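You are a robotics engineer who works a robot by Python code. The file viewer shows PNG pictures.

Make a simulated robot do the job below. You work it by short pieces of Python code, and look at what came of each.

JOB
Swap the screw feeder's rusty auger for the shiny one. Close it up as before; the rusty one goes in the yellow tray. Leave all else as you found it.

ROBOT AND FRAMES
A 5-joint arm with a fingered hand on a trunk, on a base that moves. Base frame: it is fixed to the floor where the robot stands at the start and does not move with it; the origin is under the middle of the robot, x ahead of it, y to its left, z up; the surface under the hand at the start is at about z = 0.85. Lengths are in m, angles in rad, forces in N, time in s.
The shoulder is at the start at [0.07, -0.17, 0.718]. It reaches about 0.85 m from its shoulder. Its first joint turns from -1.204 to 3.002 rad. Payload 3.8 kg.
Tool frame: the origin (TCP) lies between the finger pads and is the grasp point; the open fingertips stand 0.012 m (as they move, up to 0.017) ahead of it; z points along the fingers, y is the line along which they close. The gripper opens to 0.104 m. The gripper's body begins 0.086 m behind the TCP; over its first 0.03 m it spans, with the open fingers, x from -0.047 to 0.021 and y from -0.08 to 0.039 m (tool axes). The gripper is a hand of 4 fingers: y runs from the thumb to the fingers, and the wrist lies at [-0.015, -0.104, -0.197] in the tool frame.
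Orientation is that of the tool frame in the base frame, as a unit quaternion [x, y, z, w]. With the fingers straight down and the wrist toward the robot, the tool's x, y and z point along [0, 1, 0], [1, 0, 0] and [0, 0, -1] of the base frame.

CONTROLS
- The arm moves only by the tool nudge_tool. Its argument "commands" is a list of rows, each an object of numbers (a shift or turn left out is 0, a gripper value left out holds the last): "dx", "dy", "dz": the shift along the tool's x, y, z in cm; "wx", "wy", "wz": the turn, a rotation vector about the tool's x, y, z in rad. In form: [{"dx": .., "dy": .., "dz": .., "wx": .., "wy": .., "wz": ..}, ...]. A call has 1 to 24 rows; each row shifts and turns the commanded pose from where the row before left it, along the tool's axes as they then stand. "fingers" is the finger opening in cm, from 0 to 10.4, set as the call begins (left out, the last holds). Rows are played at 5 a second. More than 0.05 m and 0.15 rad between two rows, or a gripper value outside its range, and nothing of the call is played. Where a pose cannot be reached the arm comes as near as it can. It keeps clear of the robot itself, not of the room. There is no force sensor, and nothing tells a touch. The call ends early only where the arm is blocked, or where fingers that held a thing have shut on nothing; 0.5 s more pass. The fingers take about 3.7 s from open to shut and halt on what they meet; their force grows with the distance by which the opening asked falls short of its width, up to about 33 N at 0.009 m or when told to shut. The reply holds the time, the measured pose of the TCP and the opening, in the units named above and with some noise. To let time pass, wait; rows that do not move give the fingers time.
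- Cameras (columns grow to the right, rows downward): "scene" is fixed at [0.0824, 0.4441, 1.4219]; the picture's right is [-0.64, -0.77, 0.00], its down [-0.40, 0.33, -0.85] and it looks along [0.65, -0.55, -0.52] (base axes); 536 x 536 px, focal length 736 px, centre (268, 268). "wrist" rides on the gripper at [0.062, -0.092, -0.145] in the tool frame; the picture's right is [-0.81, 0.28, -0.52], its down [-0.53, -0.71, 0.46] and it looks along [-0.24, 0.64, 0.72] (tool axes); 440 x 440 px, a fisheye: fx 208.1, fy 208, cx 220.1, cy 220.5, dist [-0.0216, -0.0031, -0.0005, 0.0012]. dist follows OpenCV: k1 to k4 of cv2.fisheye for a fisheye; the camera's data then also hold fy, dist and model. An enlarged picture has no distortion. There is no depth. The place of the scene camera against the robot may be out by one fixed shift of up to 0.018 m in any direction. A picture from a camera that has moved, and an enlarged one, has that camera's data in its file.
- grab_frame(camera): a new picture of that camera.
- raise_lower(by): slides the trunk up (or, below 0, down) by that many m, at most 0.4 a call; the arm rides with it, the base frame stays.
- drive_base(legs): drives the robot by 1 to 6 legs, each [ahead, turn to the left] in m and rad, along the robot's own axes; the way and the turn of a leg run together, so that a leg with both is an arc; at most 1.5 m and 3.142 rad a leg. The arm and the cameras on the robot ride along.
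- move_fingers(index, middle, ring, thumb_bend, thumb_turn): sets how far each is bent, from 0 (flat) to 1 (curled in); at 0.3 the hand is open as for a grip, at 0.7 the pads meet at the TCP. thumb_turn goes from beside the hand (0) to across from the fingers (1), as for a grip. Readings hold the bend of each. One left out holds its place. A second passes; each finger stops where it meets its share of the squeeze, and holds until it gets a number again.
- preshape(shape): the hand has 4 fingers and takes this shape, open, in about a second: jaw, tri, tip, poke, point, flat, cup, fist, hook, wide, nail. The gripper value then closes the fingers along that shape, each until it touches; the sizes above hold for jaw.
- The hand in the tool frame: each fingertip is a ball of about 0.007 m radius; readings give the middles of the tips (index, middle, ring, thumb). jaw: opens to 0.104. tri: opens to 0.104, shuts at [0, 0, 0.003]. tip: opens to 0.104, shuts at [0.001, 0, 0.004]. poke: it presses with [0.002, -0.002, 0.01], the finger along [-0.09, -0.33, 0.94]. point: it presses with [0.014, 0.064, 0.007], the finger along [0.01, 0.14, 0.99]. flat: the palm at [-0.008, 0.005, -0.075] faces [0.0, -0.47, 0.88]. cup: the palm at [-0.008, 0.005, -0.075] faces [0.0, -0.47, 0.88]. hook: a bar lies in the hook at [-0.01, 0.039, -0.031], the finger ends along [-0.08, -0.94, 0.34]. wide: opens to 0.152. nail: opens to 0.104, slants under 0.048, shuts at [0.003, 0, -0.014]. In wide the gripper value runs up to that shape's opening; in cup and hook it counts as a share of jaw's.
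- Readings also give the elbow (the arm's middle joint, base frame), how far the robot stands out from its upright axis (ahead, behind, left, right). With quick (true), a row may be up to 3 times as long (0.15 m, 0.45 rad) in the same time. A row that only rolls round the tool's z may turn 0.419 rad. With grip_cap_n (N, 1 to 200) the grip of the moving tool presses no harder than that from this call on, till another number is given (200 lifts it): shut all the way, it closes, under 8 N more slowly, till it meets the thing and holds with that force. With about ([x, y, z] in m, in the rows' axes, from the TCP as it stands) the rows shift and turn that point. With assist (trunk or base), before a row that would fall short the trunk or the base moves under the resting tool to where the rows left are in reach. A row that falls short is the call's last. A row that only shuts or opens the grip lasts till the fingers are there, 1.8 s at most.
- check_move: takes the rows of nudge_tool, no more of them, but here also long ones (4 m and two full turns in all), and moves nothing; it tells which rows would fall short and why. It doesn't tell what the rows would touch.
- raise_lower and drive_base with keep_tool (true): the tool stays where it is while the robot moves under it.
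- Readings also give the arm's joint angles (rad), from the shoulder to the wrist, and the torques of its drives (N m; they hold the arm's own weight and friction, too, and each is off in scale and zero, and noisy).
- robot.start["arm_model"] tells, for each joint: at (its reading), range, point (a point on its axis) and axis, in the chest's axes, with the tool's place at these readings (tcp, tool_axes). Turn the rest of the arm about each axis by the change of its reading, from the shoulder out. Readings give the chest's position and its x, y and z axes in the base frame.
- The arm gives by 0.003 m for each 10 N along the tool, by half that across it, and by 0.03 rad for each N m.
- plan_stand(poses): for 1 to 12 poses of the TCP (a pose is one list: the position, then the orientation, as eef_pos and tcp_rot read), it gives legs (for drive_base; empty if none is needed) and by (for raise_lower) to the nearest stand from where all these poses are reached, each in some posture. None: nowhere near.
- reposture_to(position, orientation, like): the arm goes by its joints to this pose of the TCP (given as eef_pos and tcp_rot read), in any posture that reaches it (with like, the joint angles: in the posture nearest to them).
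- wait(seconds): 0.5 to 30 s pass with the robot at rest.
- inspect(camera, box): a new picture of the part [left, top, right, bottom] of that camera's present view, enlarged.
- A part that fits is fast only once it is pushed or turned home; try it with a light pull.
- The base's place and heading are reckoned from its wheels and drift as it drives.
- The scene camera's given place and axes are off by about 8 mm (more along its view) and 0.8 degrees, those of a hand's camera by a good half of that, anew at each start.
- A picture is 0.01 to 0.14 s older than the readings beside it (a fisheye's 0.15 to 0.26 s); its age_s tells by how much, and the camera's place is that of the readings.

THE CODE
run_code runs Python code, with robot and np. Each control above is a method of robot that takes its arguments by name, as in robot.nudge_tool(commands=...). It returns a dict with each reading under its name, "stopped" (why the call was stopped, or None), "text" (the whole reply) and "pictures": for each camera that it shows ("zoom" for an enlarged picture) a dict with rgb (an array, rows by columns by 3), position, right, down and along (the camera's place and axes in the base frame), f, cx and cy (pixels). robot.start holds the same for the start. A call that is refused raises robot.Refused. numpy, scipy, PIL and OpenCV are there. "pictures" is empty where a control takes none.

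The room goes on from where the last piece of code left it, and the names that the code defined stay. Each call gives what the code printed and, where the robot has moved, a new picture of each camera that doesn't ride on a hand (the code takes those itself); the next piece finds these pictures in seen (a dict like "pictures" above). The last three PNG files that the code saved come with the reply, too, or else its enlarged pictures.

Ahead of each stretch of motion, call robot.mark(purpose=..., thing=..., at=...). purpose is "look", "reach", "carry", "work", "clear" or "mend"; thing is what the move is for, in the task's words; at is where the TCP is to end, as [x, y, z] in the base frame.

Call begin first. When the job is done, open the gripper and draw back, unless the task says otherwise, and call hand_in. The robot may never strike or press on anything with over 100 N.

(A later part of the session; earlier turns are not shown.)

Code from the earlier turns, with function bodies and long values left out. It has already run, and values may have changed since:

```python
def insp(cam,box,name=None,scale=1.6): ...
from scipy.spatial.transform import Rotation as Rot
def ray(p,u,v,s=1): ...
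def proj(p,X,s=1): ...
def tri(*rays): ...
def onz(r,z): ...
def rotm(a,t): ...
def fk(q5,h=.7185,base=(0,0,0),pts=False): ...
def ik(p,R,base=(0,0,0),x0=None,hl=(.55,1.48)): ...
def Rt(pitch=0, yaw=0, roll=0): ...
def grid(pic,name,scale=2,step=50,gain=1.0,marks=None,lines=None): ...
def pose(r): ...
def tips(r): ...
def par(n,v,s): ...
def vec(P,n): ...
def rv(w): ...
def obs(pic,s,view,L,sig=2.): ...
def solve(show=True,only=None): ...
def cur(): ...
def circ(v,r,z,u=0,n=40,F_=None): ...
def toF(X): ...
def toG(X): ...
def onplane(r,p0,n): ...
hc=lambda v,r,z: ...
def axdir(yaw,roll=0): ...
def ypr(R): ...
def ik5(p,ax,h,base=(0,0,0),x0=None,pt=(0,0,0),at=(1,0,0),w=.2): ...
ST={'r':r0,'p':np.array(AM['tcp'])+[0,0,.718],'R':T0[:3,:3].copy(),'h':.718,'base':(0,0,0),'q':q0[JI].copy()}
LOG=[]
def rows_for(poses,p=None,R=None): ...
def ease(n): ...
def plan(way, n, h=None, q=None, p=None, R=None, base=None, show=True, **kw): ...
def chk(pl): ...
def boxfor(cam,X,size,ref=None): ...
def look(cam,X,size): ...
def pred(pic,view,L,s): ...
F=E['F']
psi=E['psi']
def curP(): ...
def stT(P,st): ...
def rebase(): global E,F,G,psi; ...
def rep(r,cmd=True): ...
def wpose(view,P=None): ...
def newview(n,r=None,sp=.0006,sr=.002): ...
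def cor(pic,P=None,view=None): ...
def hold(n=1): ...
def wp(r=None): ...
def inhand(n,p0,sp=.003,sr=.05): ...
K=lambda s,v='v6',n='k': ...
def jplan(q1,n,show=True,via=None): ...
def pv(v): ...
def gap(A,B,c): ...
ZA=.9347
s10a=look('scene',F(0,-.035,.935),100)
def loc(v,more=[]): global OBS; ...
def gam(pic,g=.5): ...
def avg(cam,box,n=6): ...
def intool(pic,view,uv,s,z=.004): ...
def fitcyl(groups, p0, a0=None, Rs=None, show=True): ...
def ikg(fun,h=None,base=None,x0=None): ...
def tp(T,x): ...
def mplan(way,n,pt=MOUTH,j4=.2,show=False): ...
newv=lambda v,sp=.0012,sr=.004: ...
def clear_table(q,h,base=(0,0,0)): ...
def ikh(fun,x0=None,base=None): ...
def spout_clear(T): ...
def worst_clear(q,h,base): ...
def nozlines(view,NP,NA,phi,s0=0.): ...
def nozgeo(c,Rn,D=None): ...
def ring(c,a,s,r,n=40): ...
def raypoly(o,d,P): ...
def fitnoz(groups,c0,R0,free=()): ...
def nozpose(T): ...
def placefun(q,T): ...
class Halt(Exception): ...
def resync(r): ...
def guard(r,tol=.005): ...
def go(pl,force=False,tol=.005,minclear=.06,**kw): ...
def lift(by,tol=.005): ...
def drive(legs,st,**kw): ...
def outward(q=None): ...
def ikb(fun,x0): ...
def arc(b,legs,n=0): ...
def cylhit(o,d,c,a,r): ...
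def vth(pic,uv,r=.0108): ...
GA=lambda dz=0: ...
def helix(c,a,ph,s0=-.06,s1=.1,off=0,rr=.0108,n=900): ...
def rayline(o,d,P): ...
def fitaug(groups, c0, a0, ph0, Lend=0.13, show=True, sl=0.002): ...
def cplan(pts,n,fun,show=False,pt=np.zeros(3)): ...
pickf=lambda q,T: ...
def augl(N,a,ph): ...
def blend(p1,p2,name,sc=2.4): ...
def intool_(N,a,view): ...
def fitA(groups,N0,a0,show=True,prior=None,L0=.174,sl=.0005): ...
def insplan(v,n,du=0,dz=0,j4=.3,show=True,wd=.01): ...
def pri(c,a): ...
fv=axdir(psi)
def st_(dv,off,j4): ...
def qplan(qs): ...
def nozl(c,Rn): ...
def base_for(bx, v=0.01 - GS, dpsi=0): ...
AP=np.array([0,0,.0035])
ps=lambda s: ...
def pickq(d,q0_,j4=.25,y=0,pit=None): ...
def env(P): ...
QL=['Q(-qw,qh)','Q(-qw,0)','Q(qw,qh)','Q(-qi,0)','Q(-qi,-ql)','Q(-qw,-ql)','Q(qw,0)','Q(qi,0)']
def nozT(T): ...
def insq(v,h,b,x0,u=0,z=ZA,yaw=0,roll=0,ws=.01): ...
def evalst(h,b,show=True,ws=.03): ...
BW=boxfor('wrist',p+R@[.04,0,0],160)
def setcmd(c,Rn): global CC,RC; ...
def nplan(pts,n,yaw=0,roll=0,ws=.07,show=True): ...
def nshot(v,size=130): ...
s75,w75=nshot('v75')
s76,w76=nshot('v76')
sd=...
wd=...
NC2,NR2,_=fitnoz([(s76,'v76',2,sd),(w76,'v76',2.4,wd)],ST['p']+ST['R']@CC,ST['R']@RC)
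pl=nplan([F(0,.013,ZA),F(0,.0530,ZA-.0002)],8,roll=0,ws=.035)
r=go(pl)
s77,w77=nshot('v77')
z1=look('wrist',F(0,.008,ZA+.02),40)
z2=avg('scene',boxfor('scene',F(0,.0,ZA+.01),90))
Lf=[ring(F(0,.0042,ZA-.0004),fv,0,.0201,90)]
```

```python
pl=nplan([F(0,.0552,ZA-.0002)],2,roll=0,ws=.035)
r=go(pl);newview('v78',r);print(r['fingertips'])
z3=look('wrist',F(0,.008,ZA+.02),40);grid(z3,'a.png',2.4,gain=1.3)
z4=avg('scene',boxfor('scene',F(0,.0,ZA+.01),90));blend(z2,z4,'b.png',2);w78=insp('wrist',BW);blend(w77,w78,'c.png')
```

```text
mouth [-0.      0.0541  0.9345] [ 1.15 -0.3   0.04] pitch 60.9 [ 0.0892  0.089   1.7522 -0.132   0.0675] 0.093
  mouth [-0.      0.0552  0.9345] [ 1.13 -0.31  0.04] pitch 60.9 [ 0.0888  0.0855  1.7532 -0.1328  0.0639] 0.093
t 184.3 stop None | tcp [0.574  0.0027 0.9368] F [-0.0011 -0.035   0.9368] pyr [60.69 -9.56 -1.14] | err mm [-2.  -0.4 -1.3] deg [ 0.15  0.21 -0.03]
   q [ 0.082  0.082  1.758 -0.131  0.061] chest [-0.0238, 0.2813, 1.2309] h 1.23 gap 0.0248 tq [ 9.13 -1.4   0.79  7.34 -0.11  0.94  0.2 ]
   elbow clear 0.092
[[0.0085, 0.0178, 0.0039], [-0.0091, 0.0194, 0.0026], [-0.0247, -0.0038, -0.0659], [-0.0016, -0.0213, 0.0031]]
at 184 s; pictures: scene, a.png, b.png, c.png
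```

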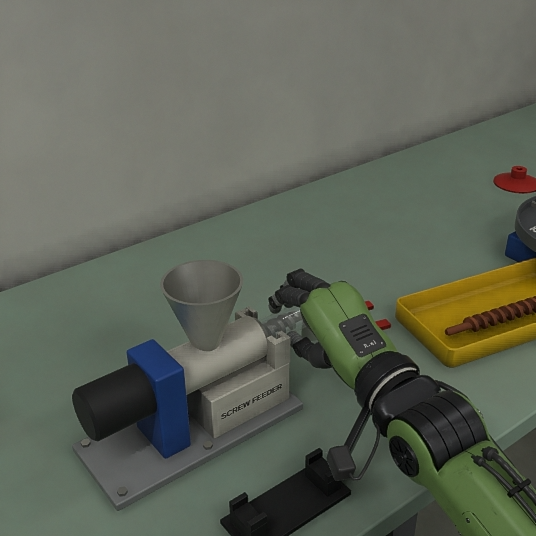

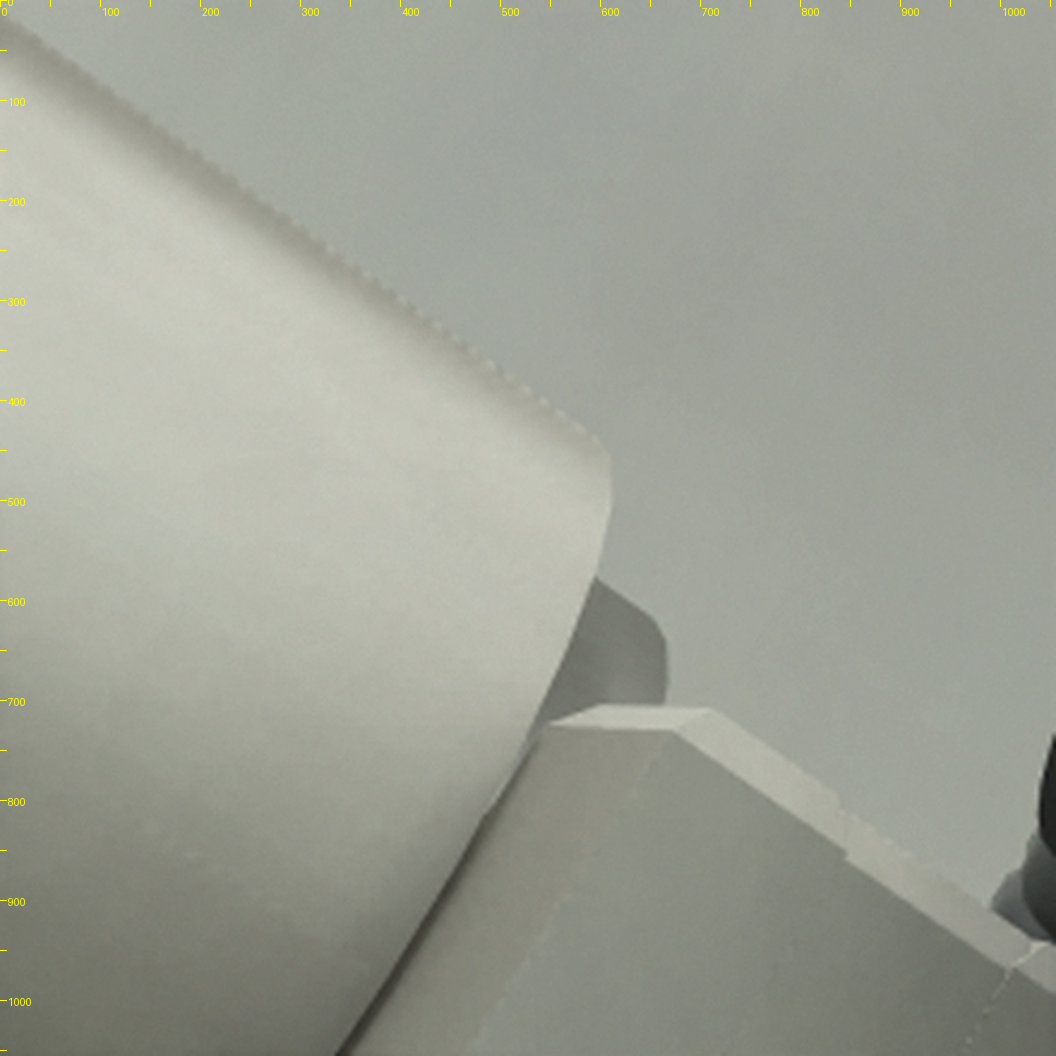

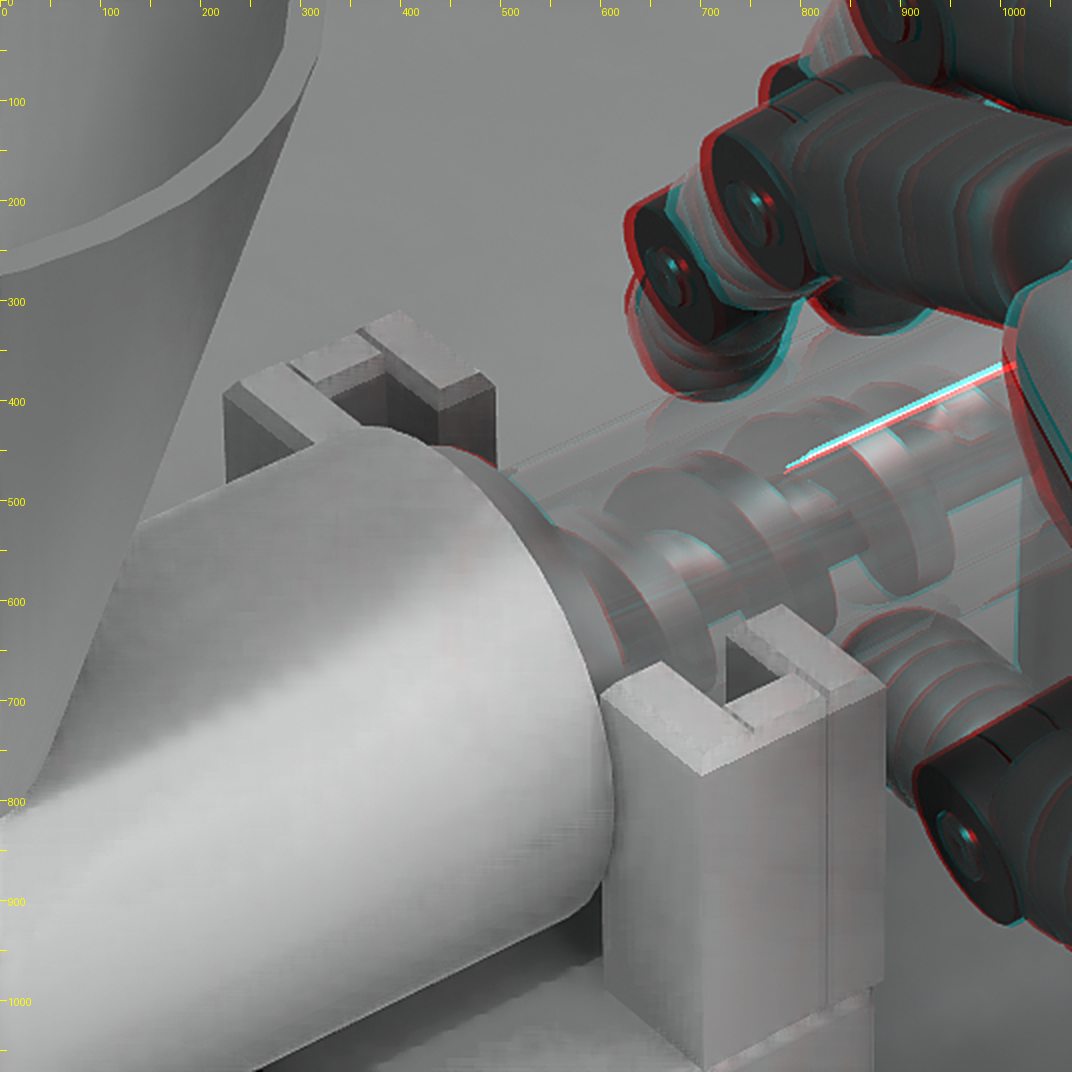

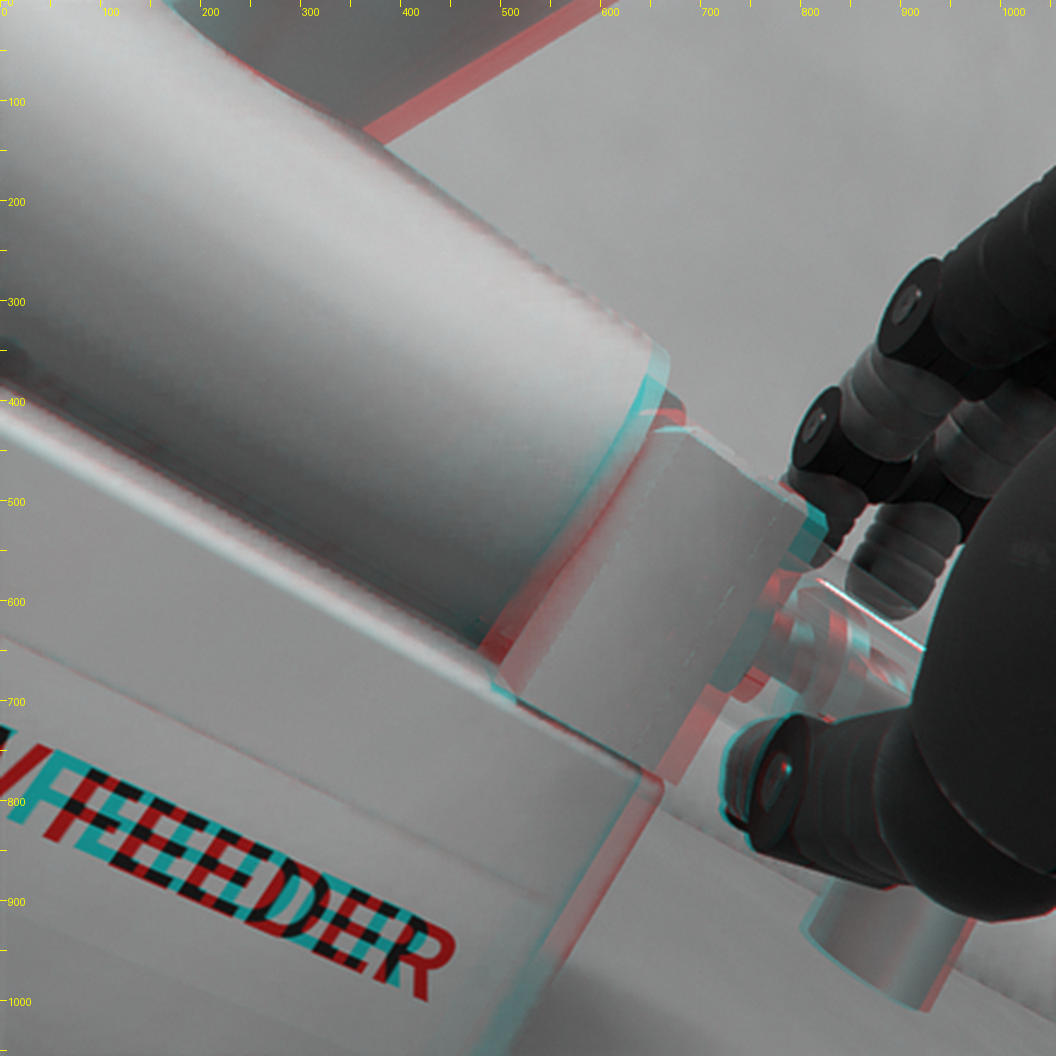

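```python
E=cur();Q=E['Q'];qpsi=E['qpsi'];PV=.006
print('clip pinch',Q(0,PV,.007),np.degrees(qpsi))
def pq(X,yaw,h,b,x0,pit=0):
    q,f=ikg(lambda q,T:np.r_[tp(T,AP)-X,.2*(ypr(T[:3,:3])[:2]-[pit,yaw])],h,b,x0);return q,np.abs(f).max(),np.degrees(ypr(fk(q,h,b)[:3,:3])[2]),clear_table(q,h,b)
b9=np.array(ST['base'])
for th in(-.35,b9[2],0.,.15):
  for h in(1.08,1.15,1.23,1.3):
    b=np.array([b9[0],b9[1],th]);s='th %.2f h %.2f'%(th,h)
    for nm,X,yw in(('pick',Q(0,PV,.007),qpsi),('piv0',F(0,-.113,.951),psi),('piv1',F(0,-.091,.923),psi),('over',F(0,0,1.0),psi),('in',F(0,0,.958),psi)):
        q,e,ro,c=pq(X,yw,h,b,[.8,.2,1.5,-1.7,0]);s+=' | %s r%.0f J2 %.2f J4 %.1f J6 %.2f e%.0f c%.0f'%(nm,ro,q[1],q[2],q[3],e*1e3,c*1e3)
    print(s)
print([ (round(x['finger_gap'],4),x['fingertips'],x['bend']) for x in LOG if x.get('shape')=='tip'][:4])
```

```text
clip pinch [ 0.6039 -0.1319  0.8574] -18.184393476390955
th -0.35 h 1.08 | pick r-4 J2 0.03 J4 1.2 J6 -1.52 e0 c110 | piv0 r-10 J2 -0.05 J4 1.4 J6 -1.84 e0 c119 | piv1 r-7 J2 -0.08 J4 1.5 J6 -1.82 e0 c110 | over r2 J2 -0.23 J4 1.5 J6 -1.98 e0 c133 | in r2 J2 -0.23 J4 1.5 J6 -1.92 e0 c113
th -0.35 h 1.15 | pick r-4 J2 0.03 J4 1.1 J6 -1.36 e0 c145 | piv0 r-10 J2 -0.05 J4 1.5 J6 -1.72 e0 c154 | piv1 r-7 J2 -0.08 J4 1.5 J6 -1.68 e0 c146 | over r3 J2 -0.23 J4 1.5 J6 -1.88 e0 c160 | in r3 J2 -0.22 J4 1.5 J6 -1.80 e0 c148
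th -0.35 h 1.23 | pick r-4 J2 0.03 J4 1.0 J6 -1.15 e0 c188 | piv0 r-10 J2 -0.05 J4 1.4 J6 -1.54 e0 c201 | piv1 r-7 J2 -0.08 J4 1.4 J6 -1.49 e0 c192 | over r3 J2 -0.22 J4 1.5 J6 -1.72 e0 c205 | in r3 J2 -0.22 J4 1.5 J6 -1.63 e0 c197
th -0.35 h 1.30 | pick r-4 J2 0.03 J4 0.7 J6 -0.90 e0 c208 | piv0 r-10 J2 -0.04 J4 1.4 J6 -1.36 e0 c243 | piv1 r-8 J2 -0.07 J4 1.3 J6 -1.30 e0 c231 | over r3 J2 -0.22 J4 1.5 J6 -1.56 e0 c252 | in r3 J2 -0.21 J4 1.4 J6 -1.44 e0 c241
th -0.17 h 1.08 | pick r-10 J2 0.24 J4 1.3 J6 -1.62 e0 c86 | piv0 r-17 J2 0.17 J4 1.6 J6 -1.92 e0 c91 | piv1 r-14 J2 0.13 J4 1.7 J6 -1.90 e0 c84 | over r-4 J2 -0.02 J4 1.6 J6 -2.00 e15 c100 | in r-4 J2 -0.02 J4 1.7 J6 -2.00 e4 c83
th -0.17 h 1.15 | pick r-10 J2 0.24 J4 1.3 J6 -1.46 e0 c123 | piv0 r-17 J2 0.17 J4 1.7 J6 -1.79 e0 c129 | piv1 r-14 J2 0.13 J4 1.7 J6 -1.75 e0 c125 | over r-3 J2 -0.02 J4 1.7 J6 -1.97 e0 c133 | in r-3 J2 -0.02 J4 1.7 J6 -1.89 e0 c121
th -0.17 h 1.23 | pick r-10 J2 0.22 J4 1.2 J6 -1.25 e0 c169 | piv0 r-17 J2 0.16 J4 1.6 J6 -1.60 e0 c182 | piv1 r-14 J2 0.13 J4 1.6 J6 -1.55 e0 c175 | over r-3 J2 -0.02 J4 1.7 J6 -1.80 e0 c179 | in r-3 J2 -0.02 J4 1.7 J6 -1.70 e0 c175
th -0.17 h 1.30 | pick r-9 J2 0.21 J4 1.0 J6 -1.03 e0 c207 | piv0 r-16 J2 0.16 J4 1.5 J6 -1.41 e0 c227 | piv1 r-14 J2 0.12 J4 1.5 J6 -1.35 e0 c217 | over r-3 J2 -0.02 J4 1.7 J6 -1.63 e0 c229 | in r-3 J2 -0.02 J4 1.6 J6 -1.51 e0 c224
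th 0.00 h 1.08 | pick r-18 J2 0.45 J4 1.5 J6 -1.68 e0 c71 | piv0 r-25 J2 0.39 J4 1.8 J6 -1.97 e0 c72 | piv1 r-22 J2 0.35 J4 1.8 J6 -1.95 e0 c68 | over r-13 J2 0.19 J4 1.8 J6 -2.00 e26 c70 | in r-12 J2 0.19 J4 1.8 J6 -2.00 e15 c57
th 0.00 h 1.15 | pick r-18 J2 0.44 J4 1.4 J6 -1.53 e0 c112 | piv0 r-26 J2 0.39 J4 1.8 J6 -1.83 e0 c117 | piv1 r-23 J2 0.35 J4 1.8 J6 -1.79 e0 c113 | over r-11 J2 0.18 J4 1.8 J6 -2.00 e7 c110 | in r-11 J2 0.18 J4 1.8 J6 -1.96 e0 c102
th 0.00 h 1.23 | pick r-17 J2 0.42 J4 1.3 J6 -1.32 e0 c159 | piv0 r-25 J2 0.38 J4 1.8 J6 -1.63 e0 c173 | piv1 r-22 J2 0.34 J4 1.7 J6 -1.59 e0 c166 | over r-11 J2 0.18 J4 1.8 J6 -1.87 e0 c161 | in r-10 J2 0.18 J4 1.8 J6 -1.76 e0 c159
th 0.00 h 1.30 | pick r-15 J2 0.39 J4 1.1 J6 -1.10 e0 c198 | piv0 r-23 J2 0.37 J4 1.7 J6 -1.44 e0 c221 | piv1 r-20 J2 0.32 J4 1.6 J6 -1.39 e0 c211 | over r-10 J2 0.18 J4 1.8 J6 -1.68 e0 c214 | in r-10 J2 0.17 J4 1.7 J6 -1.56 e0 c212
th 0.15 h 1.08 | pick r-27 J2 0.65 J4 1.6 J6 -1.73 e0 c66 | piv0 r-35 J2 0.61 J4 1.9 J6 -1.99 e0 c66 | piv1 r-32 J2 0.56 J4 1.9 J6 -1.98 e0 c62 | over r-25 J2 0.40 J4 2.0 J6 -2.00 e33 c50 | in r-22 J2 0.40 J4 2.0 J6 -2.00 e23 c42
th 0.15 h 1.15 | pick r-27 J2 0.63 J4 1.5 J6 -1.57 e0 c109 | piv0 r-35 J2 0.61 J4 1.9 J6 -1.84 e0 c117 | piv1 r-31 J2 0.56 J4 1.9 J6 -1.82 e0 c111 | over r-21 J2 0.39 J4 2.0 J6 -2.00 e15 c96 | in r-19 J2 0.38 J4 2.0 J6 -2.00 e2 c90
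th 0.15 h 1.23 | pick r-24 J2 0.59 J4 1.4 J6 -1.36 e0 c157 | piv0 r-33 J2 0.60 J4 1.9 J6 -1.65 e0 c177 | piv1 r-29 J2 0.55 J4 1.8 J6 -1.61 e0 c168 | over r-18 J2 0.38 J4 1.9 J6 -1.92 e0 c153 | in r-18 J2 0.37 J4 1.9 J6 -1.80 e0 c151
th 0.15 h 1.30 | pick r-21 J2 0.55 J4 1.2 J6 -1.15 e0 c196 | piv0 r-30 J2 0.57 J4 1.8 J6 -1.46 e0 c225 | piv1 r-26 J2 0.52 J4 1.7 J6 -1.41 e0 c213 | over r-17 J2 0.37 J4 1.9 J6 -1.73 e0 c208 | in r-16 J2 0.36 J4 1.8 J6 -1.60 e0 c208
[(0.0893, [[0.0001, 0.0576, 0.0024], [-0.009, -0.0032, -0.0451], [-0.0246, -0.0071, -0.0561], [0.0003, -0.0594, 0.0013]], [0.32, 0.92, 0.95, 0.35, 0.98]), (0.0672, [[0.0008, 0.0423, 0.0037], [-0.0092, -0.0037, -0.0463], [-0.0246, -0.0071, -0.0561], [0.0, -0.0423, 0.0029]], [0.43, 0.93, 0.95, 0.45, 0.99]), (0.0686, [[0.0008, 0.0423, 0.0037], [-0.0092, -0.0037, -0.0463], [-0.0246, -0.0071, -0.0561], [0.0, -0.0423, 0.0029]], [0.43, 0.93, 0.95, 0.43, 1.0]), (0.0685, [[0.0008, 0.0423, 0.0037], [-0.0092, -0.0037, -0.0463], [-0.0246, -0.0071, -0.0561], [0.0, -0.0423, 0.0029]], [0.43, 0.93, 0.95, 0.43, 1.0])]
at 184 s; pictures: none, as the robot has not moved
```

```python
def segd(X,A,B): t=np.clip((X-A)@(B-A)/((B-A)@(B-A)),0,1);return np.linalg.norm(X-A-t*(B-A))
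def handpts(g): # centre, radius
    L=[]
    for x in(.009,-.008): L+=[([x,g+.007,.004],.007),([x,g+.017,-.008],.008),([x*1.2,g+.026,-.03],.009),([x*1.3,.035,-.075],.011)]
    L+=[([0,-g-.008,.003],.0085),([0,-g-.012,-.015],.01),([0,-g*.6-.028,-.045],.015),([0,-.05,-.07],.02),([-.026,.01,-.035],.009),([-.036,.03,-.075],.011),([.062,-.092,-.145],.022),([.068,-.105,-.16],.022),([-.015,-.07,-.153],.04)]
    return L
def nozclear(p,R,g): return min(min(segd(p+R@np.array(c),F(0,.01,ZA),F(0,-.082,ZA))-.016,segd(p+R@np.array(c),F(0,-.071,ZA),F(0,-.071,ZA-.033))-.012,segd(p+R@np.array(c),F(-.028,0,.94),F(.028,0,.94))-.013)-r_ for c,r_ in handpts(g))
PV=.0105
qg=pq(Q(0,PV,.062),qpsi,ST['h'],ST['base'],[.8,.2,1.3,-1.3,0])[0];Tg=fk(qg,ST['h'],ST['base'])
qa=ST['q'].copy();pa=ST['p'].copy();Ra=ST['R'].copy();ha=qa[0]+qa[2]+qa[3];hb=qg[0]+qg[2]+qg[3]
from scipy.interpolate import CubicSpline
W=np.array([pa,pa+Ra@[-.002,0,-.018],pa+Ra@[-.018,0,-.036],F(-.024,-.105,.96),F(.012,-.152,.944),Tg[:3,3]]);sW=np.r_[0,np.cumsum(np.linalg.norm(np.diff(W,axis=0),axis=1))]
pts=list(CubicSpline(sW/sW[-1],W,bc_type='natural')(np.linspace(0,1,30)[1:]))
sm=lambda t:(lambda x:.5*x+.5*(3*x*x-2*x**3))(np.clip((t-.1)/.9,0,1))
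pl=cplan(pts,14,lambda q,T,t:[.1*(q[0]+q[2]+q[3]-ha-(hb-ha)*sm(t)),.1*(q[4]-qa[4]-(qg[4]-qa[4])*t)],show=True)
print([round(nozclear(p,R,.022),4) for p,R in pl['poses']]);chk(pl)
T=fk(pq(Q(0,PV,.007),qpsi,ST['h'],ST['base'],qg)[0],ST['h'],ST['base']);print('at pick',nozclear(T[:3,3],T[:3,:3],.034),tp(T,[.062,-.092,-.145]))
```

```text
[0.5684 0.0042 0.9424] [60.9 -9.5 -1.7] [ 0.0689  0.0899  1.7926 -0.1523  0.0608] 0.099
  [0.5584 0.0034 0.9479] [60.9 -9.4 -2.7] [ 0.0439  0.1031  1.8413 -0.176   0.0566] 0.107
  [ 0.5475 -0.0029  0.9532] [58.2 -9.6 -4.8] [ 0.0283  0.1346  1.9156 -0.2825  0.0517] 0.125
  [ 0.5392 -0.015   0.9577] [54.  -9.9 -7.7] [ 0.033   0.1802  1.9816 -0.4261  0.0461] 0.147
  [ 0.5374 -0.0314  0.9602] [ 48.6 -10.7 -10.4] [ 0.0714  0.2217  2.0176 -0.5974  0.04  ] 0.166
  [ 0.5408 -0.0488  0.9608] [ 42.1 -12.  -12. ] [ 0.1413  0.2451  2.0198 -0.786   0.0336] 0.180
  [ 0.5472 -0.0658  0.96  ] [ 34.9 -13.6 -12.7] [ 0.2342  0.254   1.9872 -0.9752  0.027 ] 0.186
  [ 0.5551 -0.0821  0.9582] [ 27.5 -15.1 -12.8] [ 0.3388  0.2561  1.9196 -1.1447  0.0204] 0.187
  [ 0.5643 -0.0969  0.9548] [ 20.4 -16.4 -12.5] [ 0.4439  0.255   1.8192 -1.2761  0.014 ] 0.184
  [ 0.5743 -0.1091  0.949 ] [ 14.  -17.4 -12. ] [ 0.5398  0.2514  1.6959 -1.3613  0.0079] 0.182
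  [ 0.5842 -0.1175  0.9405] [  8.6 -18.  -11.3] [ 0.6197  0.2451  1.5661 -1.4043  0.0023] 0.182
  [ 0.5929 -0.1223  0.9311] [  4.5 -18.2 -10.6] [ 0.6818  0.2376  1.4471 -1.4175 -0.0026] 0.184
  [ 0.6001 -0.1252  0.9225] [  1.7 -18.2 -10.1] [ 0.7278  0.2313  1.3484 -1.4128 -0.0068] 0.186
  [ 0.6055 -0.1271  0.9159] [  0.  -18.2  -9.7] [ 0.7593  0.227   1.2748 -1.4    -0.01  ] 0.188
[np.float64(0.0028), np.float64(0.0077), np.float64(0.017), np.float64(0.0218), np.float64(0.0214), np.float64(0.0177), np.float64(0.0169), np.float64(0.025), np.float64(0.0351), np.float64(0.0393), np.float64(0.0399), np.float64(0.0397), np.float64(0.0375), np.float64(0.0368)]
every row is in reach
fingertips at the last pose, as now bent (base frame): [[0.616, -0.132, 0.909], [0.612, -0.149, 0.913], [0.589, -0.145, 0.983], [0.576, -0.128, 0.911]]
at pick 0.021804999104623555 [ 0.5444 -0.0181  0.994 ]
at 184 s; pictures: scene
```

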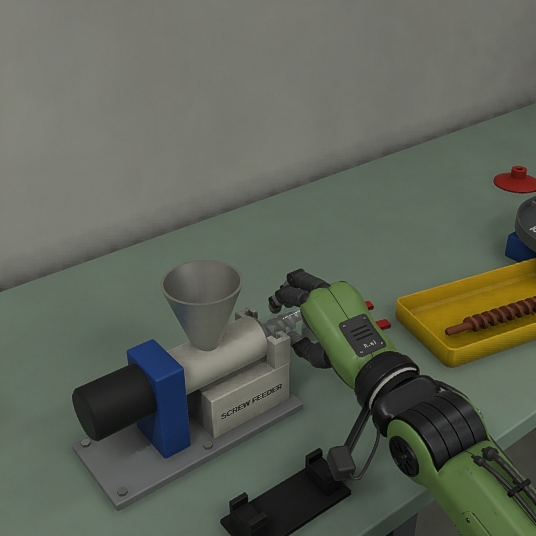

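```python
robot.mark(purpose='clear',thing='clear nozzle',at=[0.540,-0.015,0.958])
r=go(hold(1),fingers=4.8);print(r['fingertips']);assert r['finger_gap']>.042
robot.mark(purpose='reach',thing='red clip',at=[0.605,-0.127,0.862])
r=go(pl)
r=robot.preshape(shape='tip');rep(r);newview('v79',r);print(r['fingertips'],r['bend'])
s79=avg('scene',boxfor('scene',F(0,-.045,ZA),100));grid(cor(s79),'a.png',2,gain=1.4,lines=nozl(F(0,.011,ZA-.0005),Rt(0,psi,.01)))
w79=look('wrist',Q(0,0),130);grid(cor(w79),'b.png',2.4,gain=1.3,marks=pred(w79,'v79',QL,2.4))
s79b=avg('scene',boxfor('scene',ST['p']+[0,0,-.005],150));grid(cor(s79b),'c.png',2,gain=1.6,marks=pred(s79b,'v79',[f'TIP("v79",{i})' for i in(0,1,2,3)],2))
```

```text
t 185.6 stop None | tcp [0.5745 0.0051 0.9376] F [-0.0007 -0.0326  0.9376] pyr [60.79 -9.46 -1.1 ] | err mm [-1.5  2.  -0.5] deg [0.17 0.1  0.08]
   q [ 0.08   0.08   1.758 -0.131  0.063] chest [-0.023, 0.2813, 1.23] h 1.23 gap 0.0481 tq [ 8.47  1.16  1.04  7.81 -0.07  0.8   0.03]
   elbow clear 0.092
[[0.0086, 0.0306, 0.0034], [-0.0089, 0.0313, 0.0038], [-0.0247, -0.0073, -0.056], [-0.0001, -0.0333, 0.0034]]
t 189.0 stop None | tcp [ 0.6009 -0.1269  0.9131] F [ 0.033  -0.1629  0.9131] pyr [ -0.15 -18.63  -9.48] | err mm [-4.6  0.2 -2.8] deg [ 0.3   0.06 -0.47]
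   q [ 0.745  0.229  1.29  -1.407  0.   ] chest [-0.0231, 0.2813, 1.23] h 1.23 gap 0.0482 tq [15.96  2.51  0.7   6.99 -0.09  0.37  0.04]
   elbow clear 0.186
Traceback (most recent call last):
  File "code187", line 4, in <module>
    r=go(pl)
  File "code61", line 14, in go
    r=robot.nudge_tool(commands=rows,**kw);ST['p'],ST['R']=pl['poses'][-1];ST['q']=pl['q'];rep(r);print('   elbow clear %.3f'%clear_table(np.array(r['joint angles'])[JI],ST['h'],ST['base']));return guard(r,tol)
                                                                                                                                                                                                      ~~~~~^^^^^^^
  File "code61", line 7, in guard
    if np.linalg.norm(wp(r)[0]-ST['p'])>tol: raise Halt('pose error')
                                             ^^^^^^^^^^^^^^^^^^^^^^^^
Halt: pose error
at 189 s; pictures: scene
```

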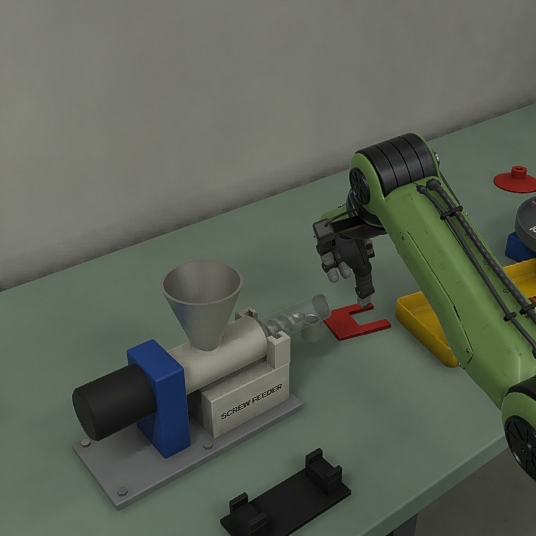

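```python
r=robot.preshape(shape='tip');rep(r);newview('v79',r);print(r['fingertips'],r['bend'])
s79=avg('scene',boxfor('scene',F(0,-.045,ZA),100));grid(cor(s79),'a.png',2,gain=1.4,lines=nozl(F(0,.011,ZA-.0005),Rt(0,psi,.01)))
w79=look('wrist',Q(0,0),130);grid(cor(w79),'b.png',2.4,gain=1.3,marks=pred(w79,'v79',QL,2.4))
s79b=avg('scene',boxfor('scene',ST['p']+[0,0,-.005],150));grid(cor(s79b),'c.png',2,gain=1.6,marks=pred(s79b,'v79',[f'TIP("v79",{i})' for i in(0,1,2,3)],2))
```

```text
t 189.9 stop None | tcp [ 0.6011 -0.1271  0.9129] F [ 0.0333 -0.1631  0.9129] pyr [ -0.25 -18.62  -9.41] | err mm [-4.4 -0.  -3. ] deg [ 0.39  0.13 -0.48]
   q [ 0.747  0.229  1.288 -1.407  0.   ] chest [-0.0229, 0.2812, 1.23] h 1.23 gap 0.1038 tq [15.97  2.58  1.19  6.86 -0.1   0.46 -0.02]
[[-0.0005, 0.0584, 0.0021], [-0.01, -0.0028, -0.0441], [-0.0256, -0.007, -0.0552], [-0.0003, -0.0591, 0.0026]] [0.3, 0.91, 0.95, 0.3, 0.97]
[('Q(-qw,qh)', 292, 514), ('Q(-qw,0)', 504, 638), ('Q(qw,qh)', 467, 185), ('Q(-qi,0)', 538, 553), ('Q(-qi,-ql)', 723, 668), ('Q(-qw,-ql)', 698, 751), ('Q(qw,0)', 635, 308), ('Q(qi,0)', 610, 372)]
[('TIP("v79",0)', 413, 384), ('TIP("v79",1)', 591, 319), ('TIP("v79",2)', 679, 246), ('TIP("v79",3)', 727, 735)]
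at 190 s; pictures: scene, a.png, b.png, c.png
```

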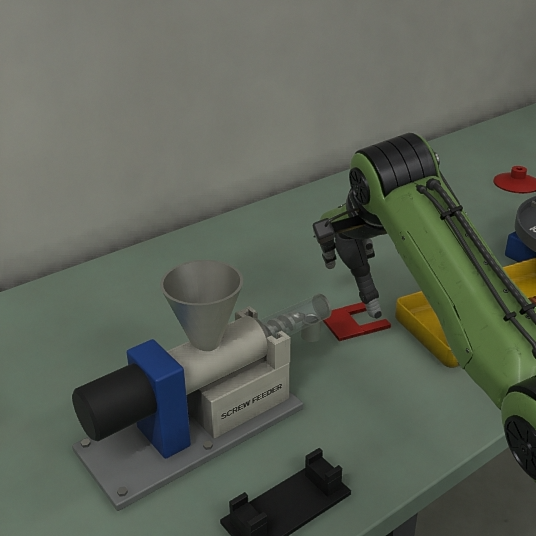

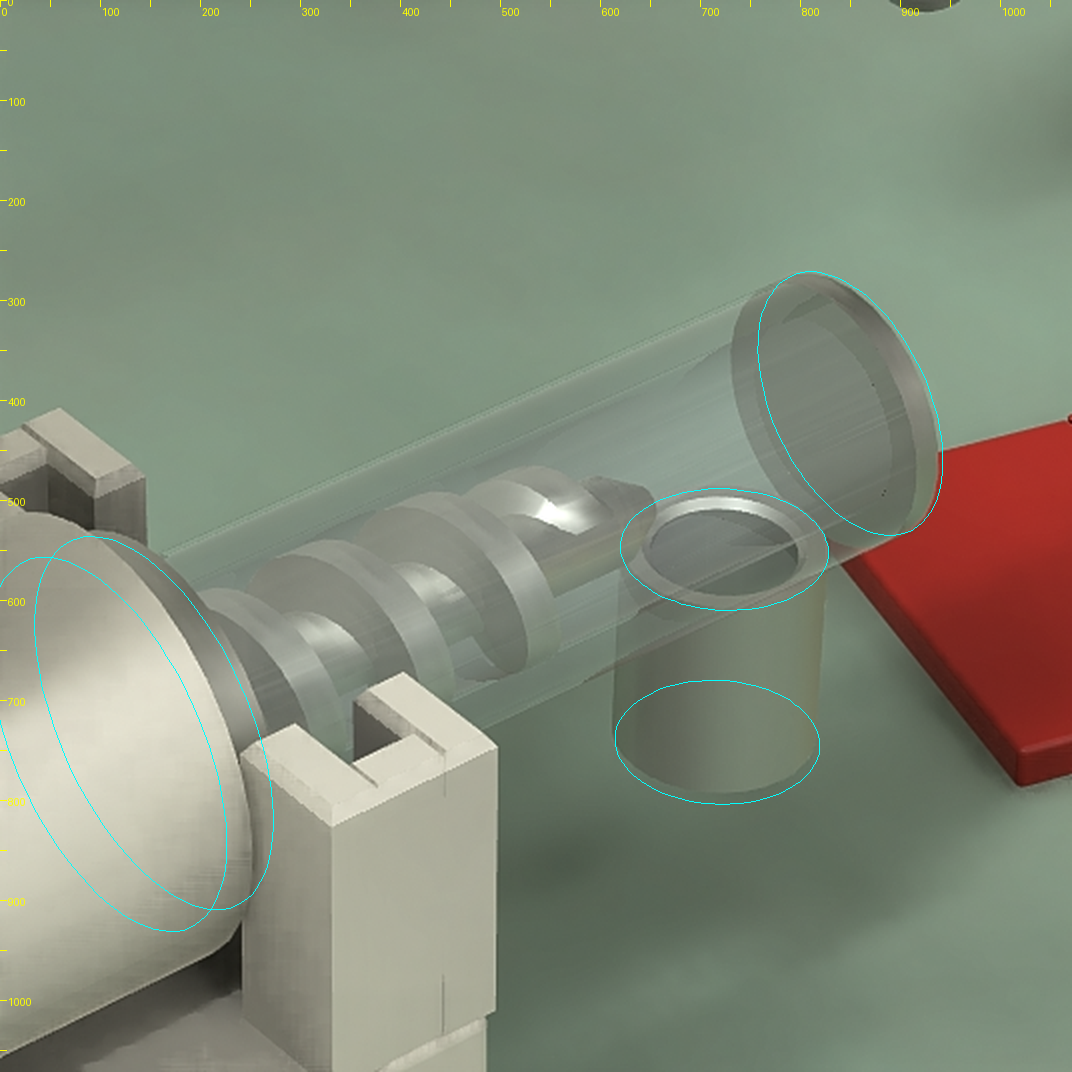

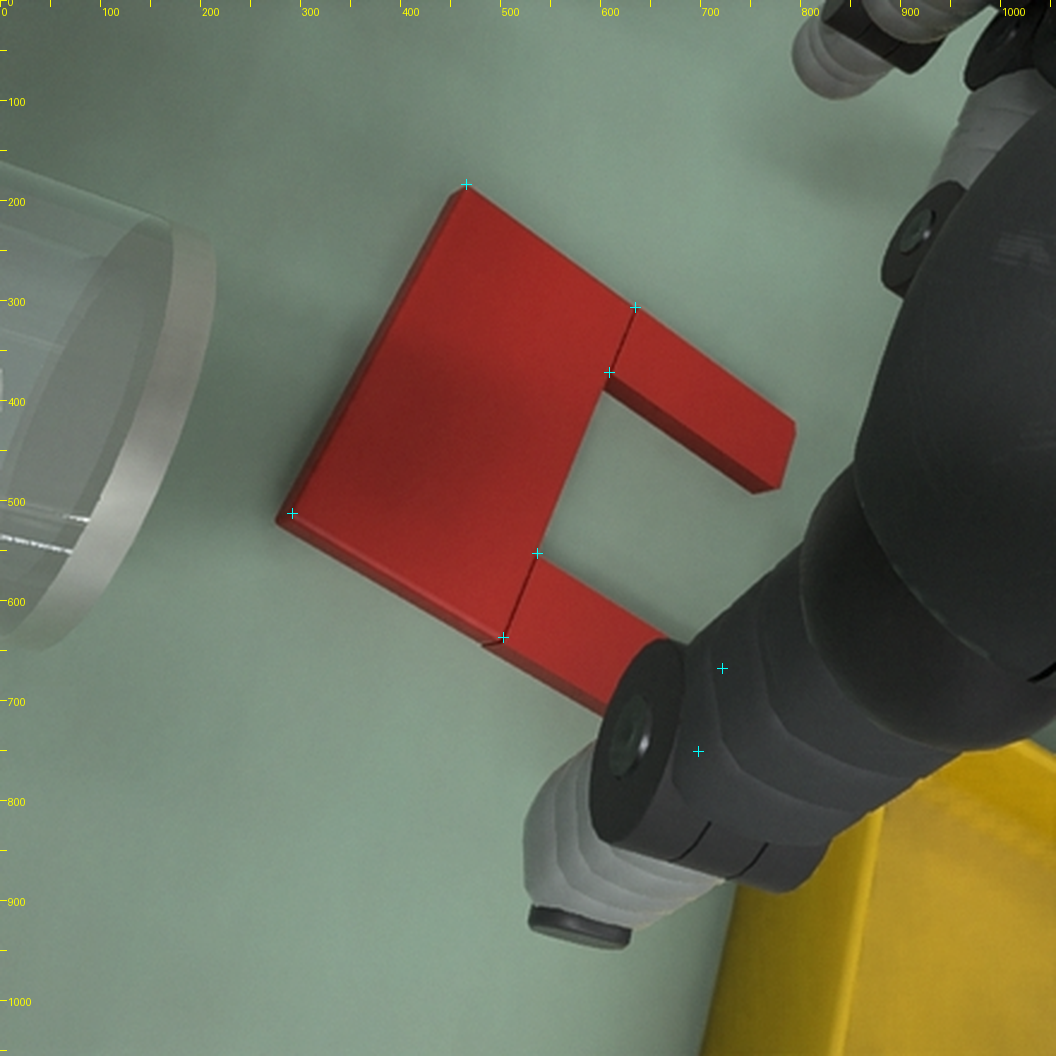

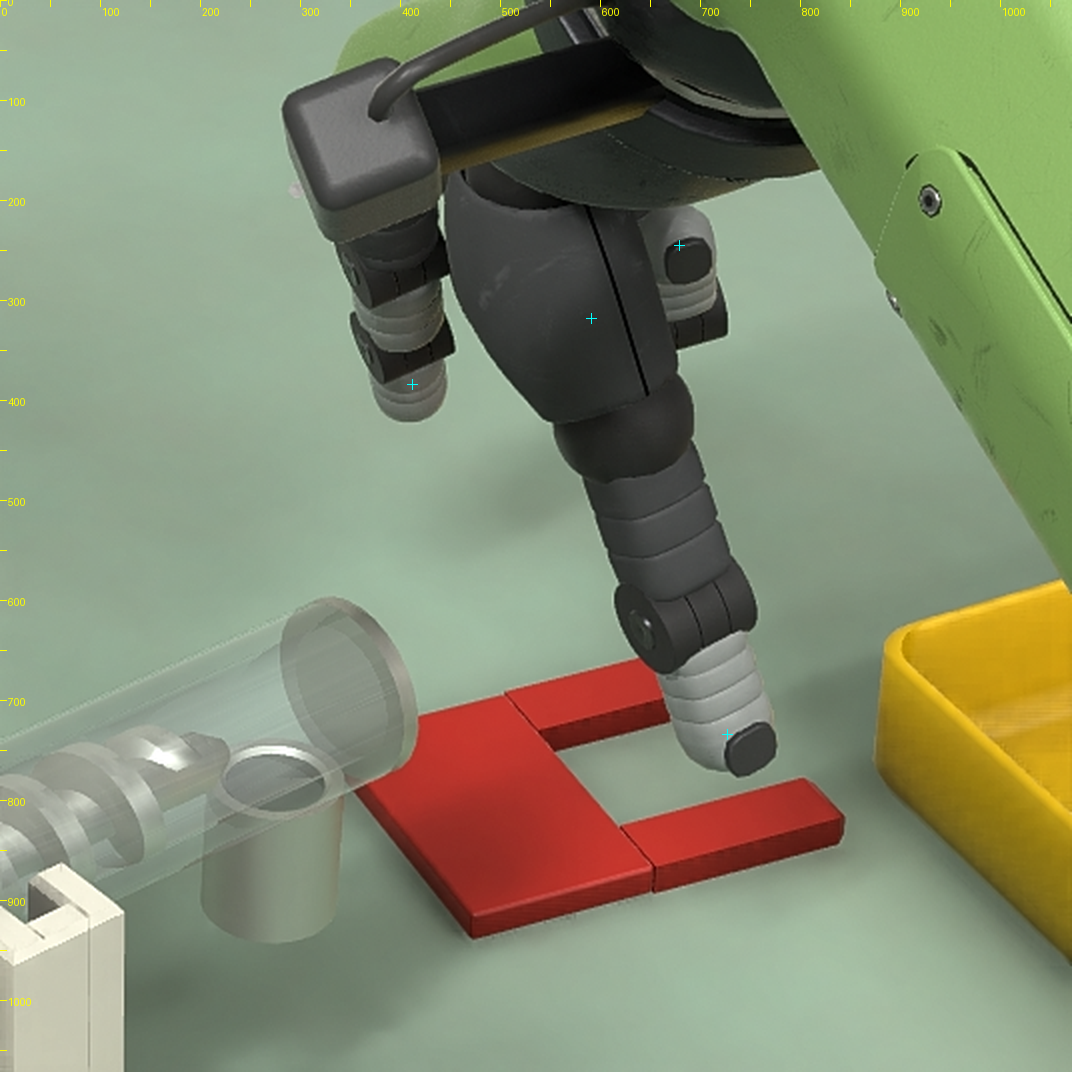

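```python
obs(w79,2.4,'v79',[('Q(-qw,qh)',291,516),('Q(-qw,0)',503,640),('Q(qw,qh)',467,184),('Q(-qi,0)',538,555),('Q(qw,0)',637,306),('Q(qi,0)',610,372)],2.5)
obs(s79b,2,'v79',[('TIP("v79",0)',409,385),('TIP("v79",3)',725,729)],5)
loc('v79')
def truesync(v):
    p,R=wpose(v);q,f=ikg(lambda q,T:np.r_[T[:3,3]-p,.1*Rot.from_matrix(T[:3,:3]@R.T).as_rotvec()]);ST['q']=q;rebase();print('synced',q,'res',f)
truesync('v79');Q=E['Q']
PC=np.array([.0004,0,.0033])
def kplan(pts,n,yaw,pit=0,show=True,pt=None,lead=1.5):
    a0=ypr(ST['R'])[:2];a1=np.array([pit,yaw])
    return cplan(pts,n,lambda q,T,t:.2*(ypr(T[:3,:3])[:2]-a0-(a1-a0)*min(1,lead*t)),show=show,pt=PC if pt is None else pt)
pl=kplan([Q(0,PV,.016)],7,qpsi);r=go(pl,fingers=6.6);newview('v80',r);print(r['fingertips'],r['bend'])
BK=boxfor('wrist',ST['p']+ST['R']@[.008,-.004,.003],130)
w80=insp('wrist',BK);grid(cor(w80),'b.png',2.4,gain=1.4,marks=pred(w80,'v80',QL+[f'TIP("v80",{i})' for i in(0,1,3)],2.4))
BS=boxfor('scene',Q(0,0,.012),90);s80=avg('scene',BS);grid(cor(s80),'a.png',2,gain=1.6,marks=pred(s80,'v80',[f'TIP("v80",{i})' for i in(0,3)],2))
```

```text
b9x=0.0047±0.0004; b9y=0.0053±0.0007; b9t=0.0039±0.0013
rms 0.5321345369938159
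true tcp F [ 0.0335 -0.1632  0.9128] [ -0.2915 -18.6132  -9.4169] cmd F [ 0.0376 -0.1628  0.9159] [  0.     -18.1792  -9.7457]
synced [ 0.7474  0.2299  1.2877 -1.4079  0.0016] res [ 0.      0.     -0.     -0.0003  0.0001 -0.0002]
  [ 0.6017 -0.1272  0.9085] [ -0.2 -18.6  -9.6] [ 0.7428  0.229   1.2803 -1.3951  0.0015] 0.185
  [ 0.6023 -0.1272  0.9024] [ -0.2 -18.5  -9.6] [ 0.7365  0.2278  1.2691 -1.3764  0.0015] 0.183
  [ 0.603  -0.1273  0.8951] [ -0.1 -18.4  -9.6] [ 0.7295  0.2263  1.2552 -1.354   0.0013] 0.181
  [ 0.6037 -0.1274  0.8874] [ -0.  -18.2  -9.6] [ 0.7226  0.2246  1.2398 -1.33    0.001 ] 0.178
  [ 0.6044 -0.1274  0.8802] [  0.  -18.2  -9.5] [ 0.7171  0.2231  1.2234 -1.3076  0.0021] 0.176
  [ 0.6049 -0.1275  0.874 ] [  0.  -18.2  -9.4] [ 0.7134  0.2218  1.2084 -1.2888  0.004 ] 0.174
  [ 0.6053 -0.1275  0.8697] [  0.  -18.2  -9.4] [ 0.711   0.2209  1.1975 -1.2757  0.0052] 0.172
t 192.2 stop None | tcp [ 0.6066 -0.1284  0.8721] F [ 0.0388 -0.1641  0.8721] pyr [  0.01 -17.9   -9.36] | err mm [ 1.3 -0.9  2.4] deg [ 0.02 -0.02  0.28]
   q [ 0.714  0.218  1.197 -1.274  0.002] chest [-0.0229, 0.2812, 1.23] h 1.23 gap 0.0687 tq [16.45  1.85  0.71  6.96 -0.07  0.35  0.02]
   elbow clear 0.173
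[[0.0007, 0.0391, 0.0041], [-0.0086, -0.0043, -0.0476], [-0.0256, -0.007, -0.0552], [-0.0001, -0.0418, 0.0034]] [0.44, 0.93, 0.95, 0.43, 1.0]
[('Q(-qw,qh)', 301, 607), ('Q(-qw,0)', 553, 767), ('Q(qw,qh)', 490, 212), ('Q(-qi,0)', 588, 663), ('Q(-qi,-ql)', 801, 808), ('Q(-qw,-ql)', 780, 911), ('Q(qw,0)', 684, 368), ('Q(qi,0)', 659, 444), ('TIP("v80",0)', 714, 226), ('TIP("v80",1)', 994, 377), ('TIP("v80",3)', 517, 837)]
[('TIP("v80",0)', 284, 327), ('TIP("v80",3)', 647, 732)]
at 192 s; pictures: scene, b.png, a.png
```

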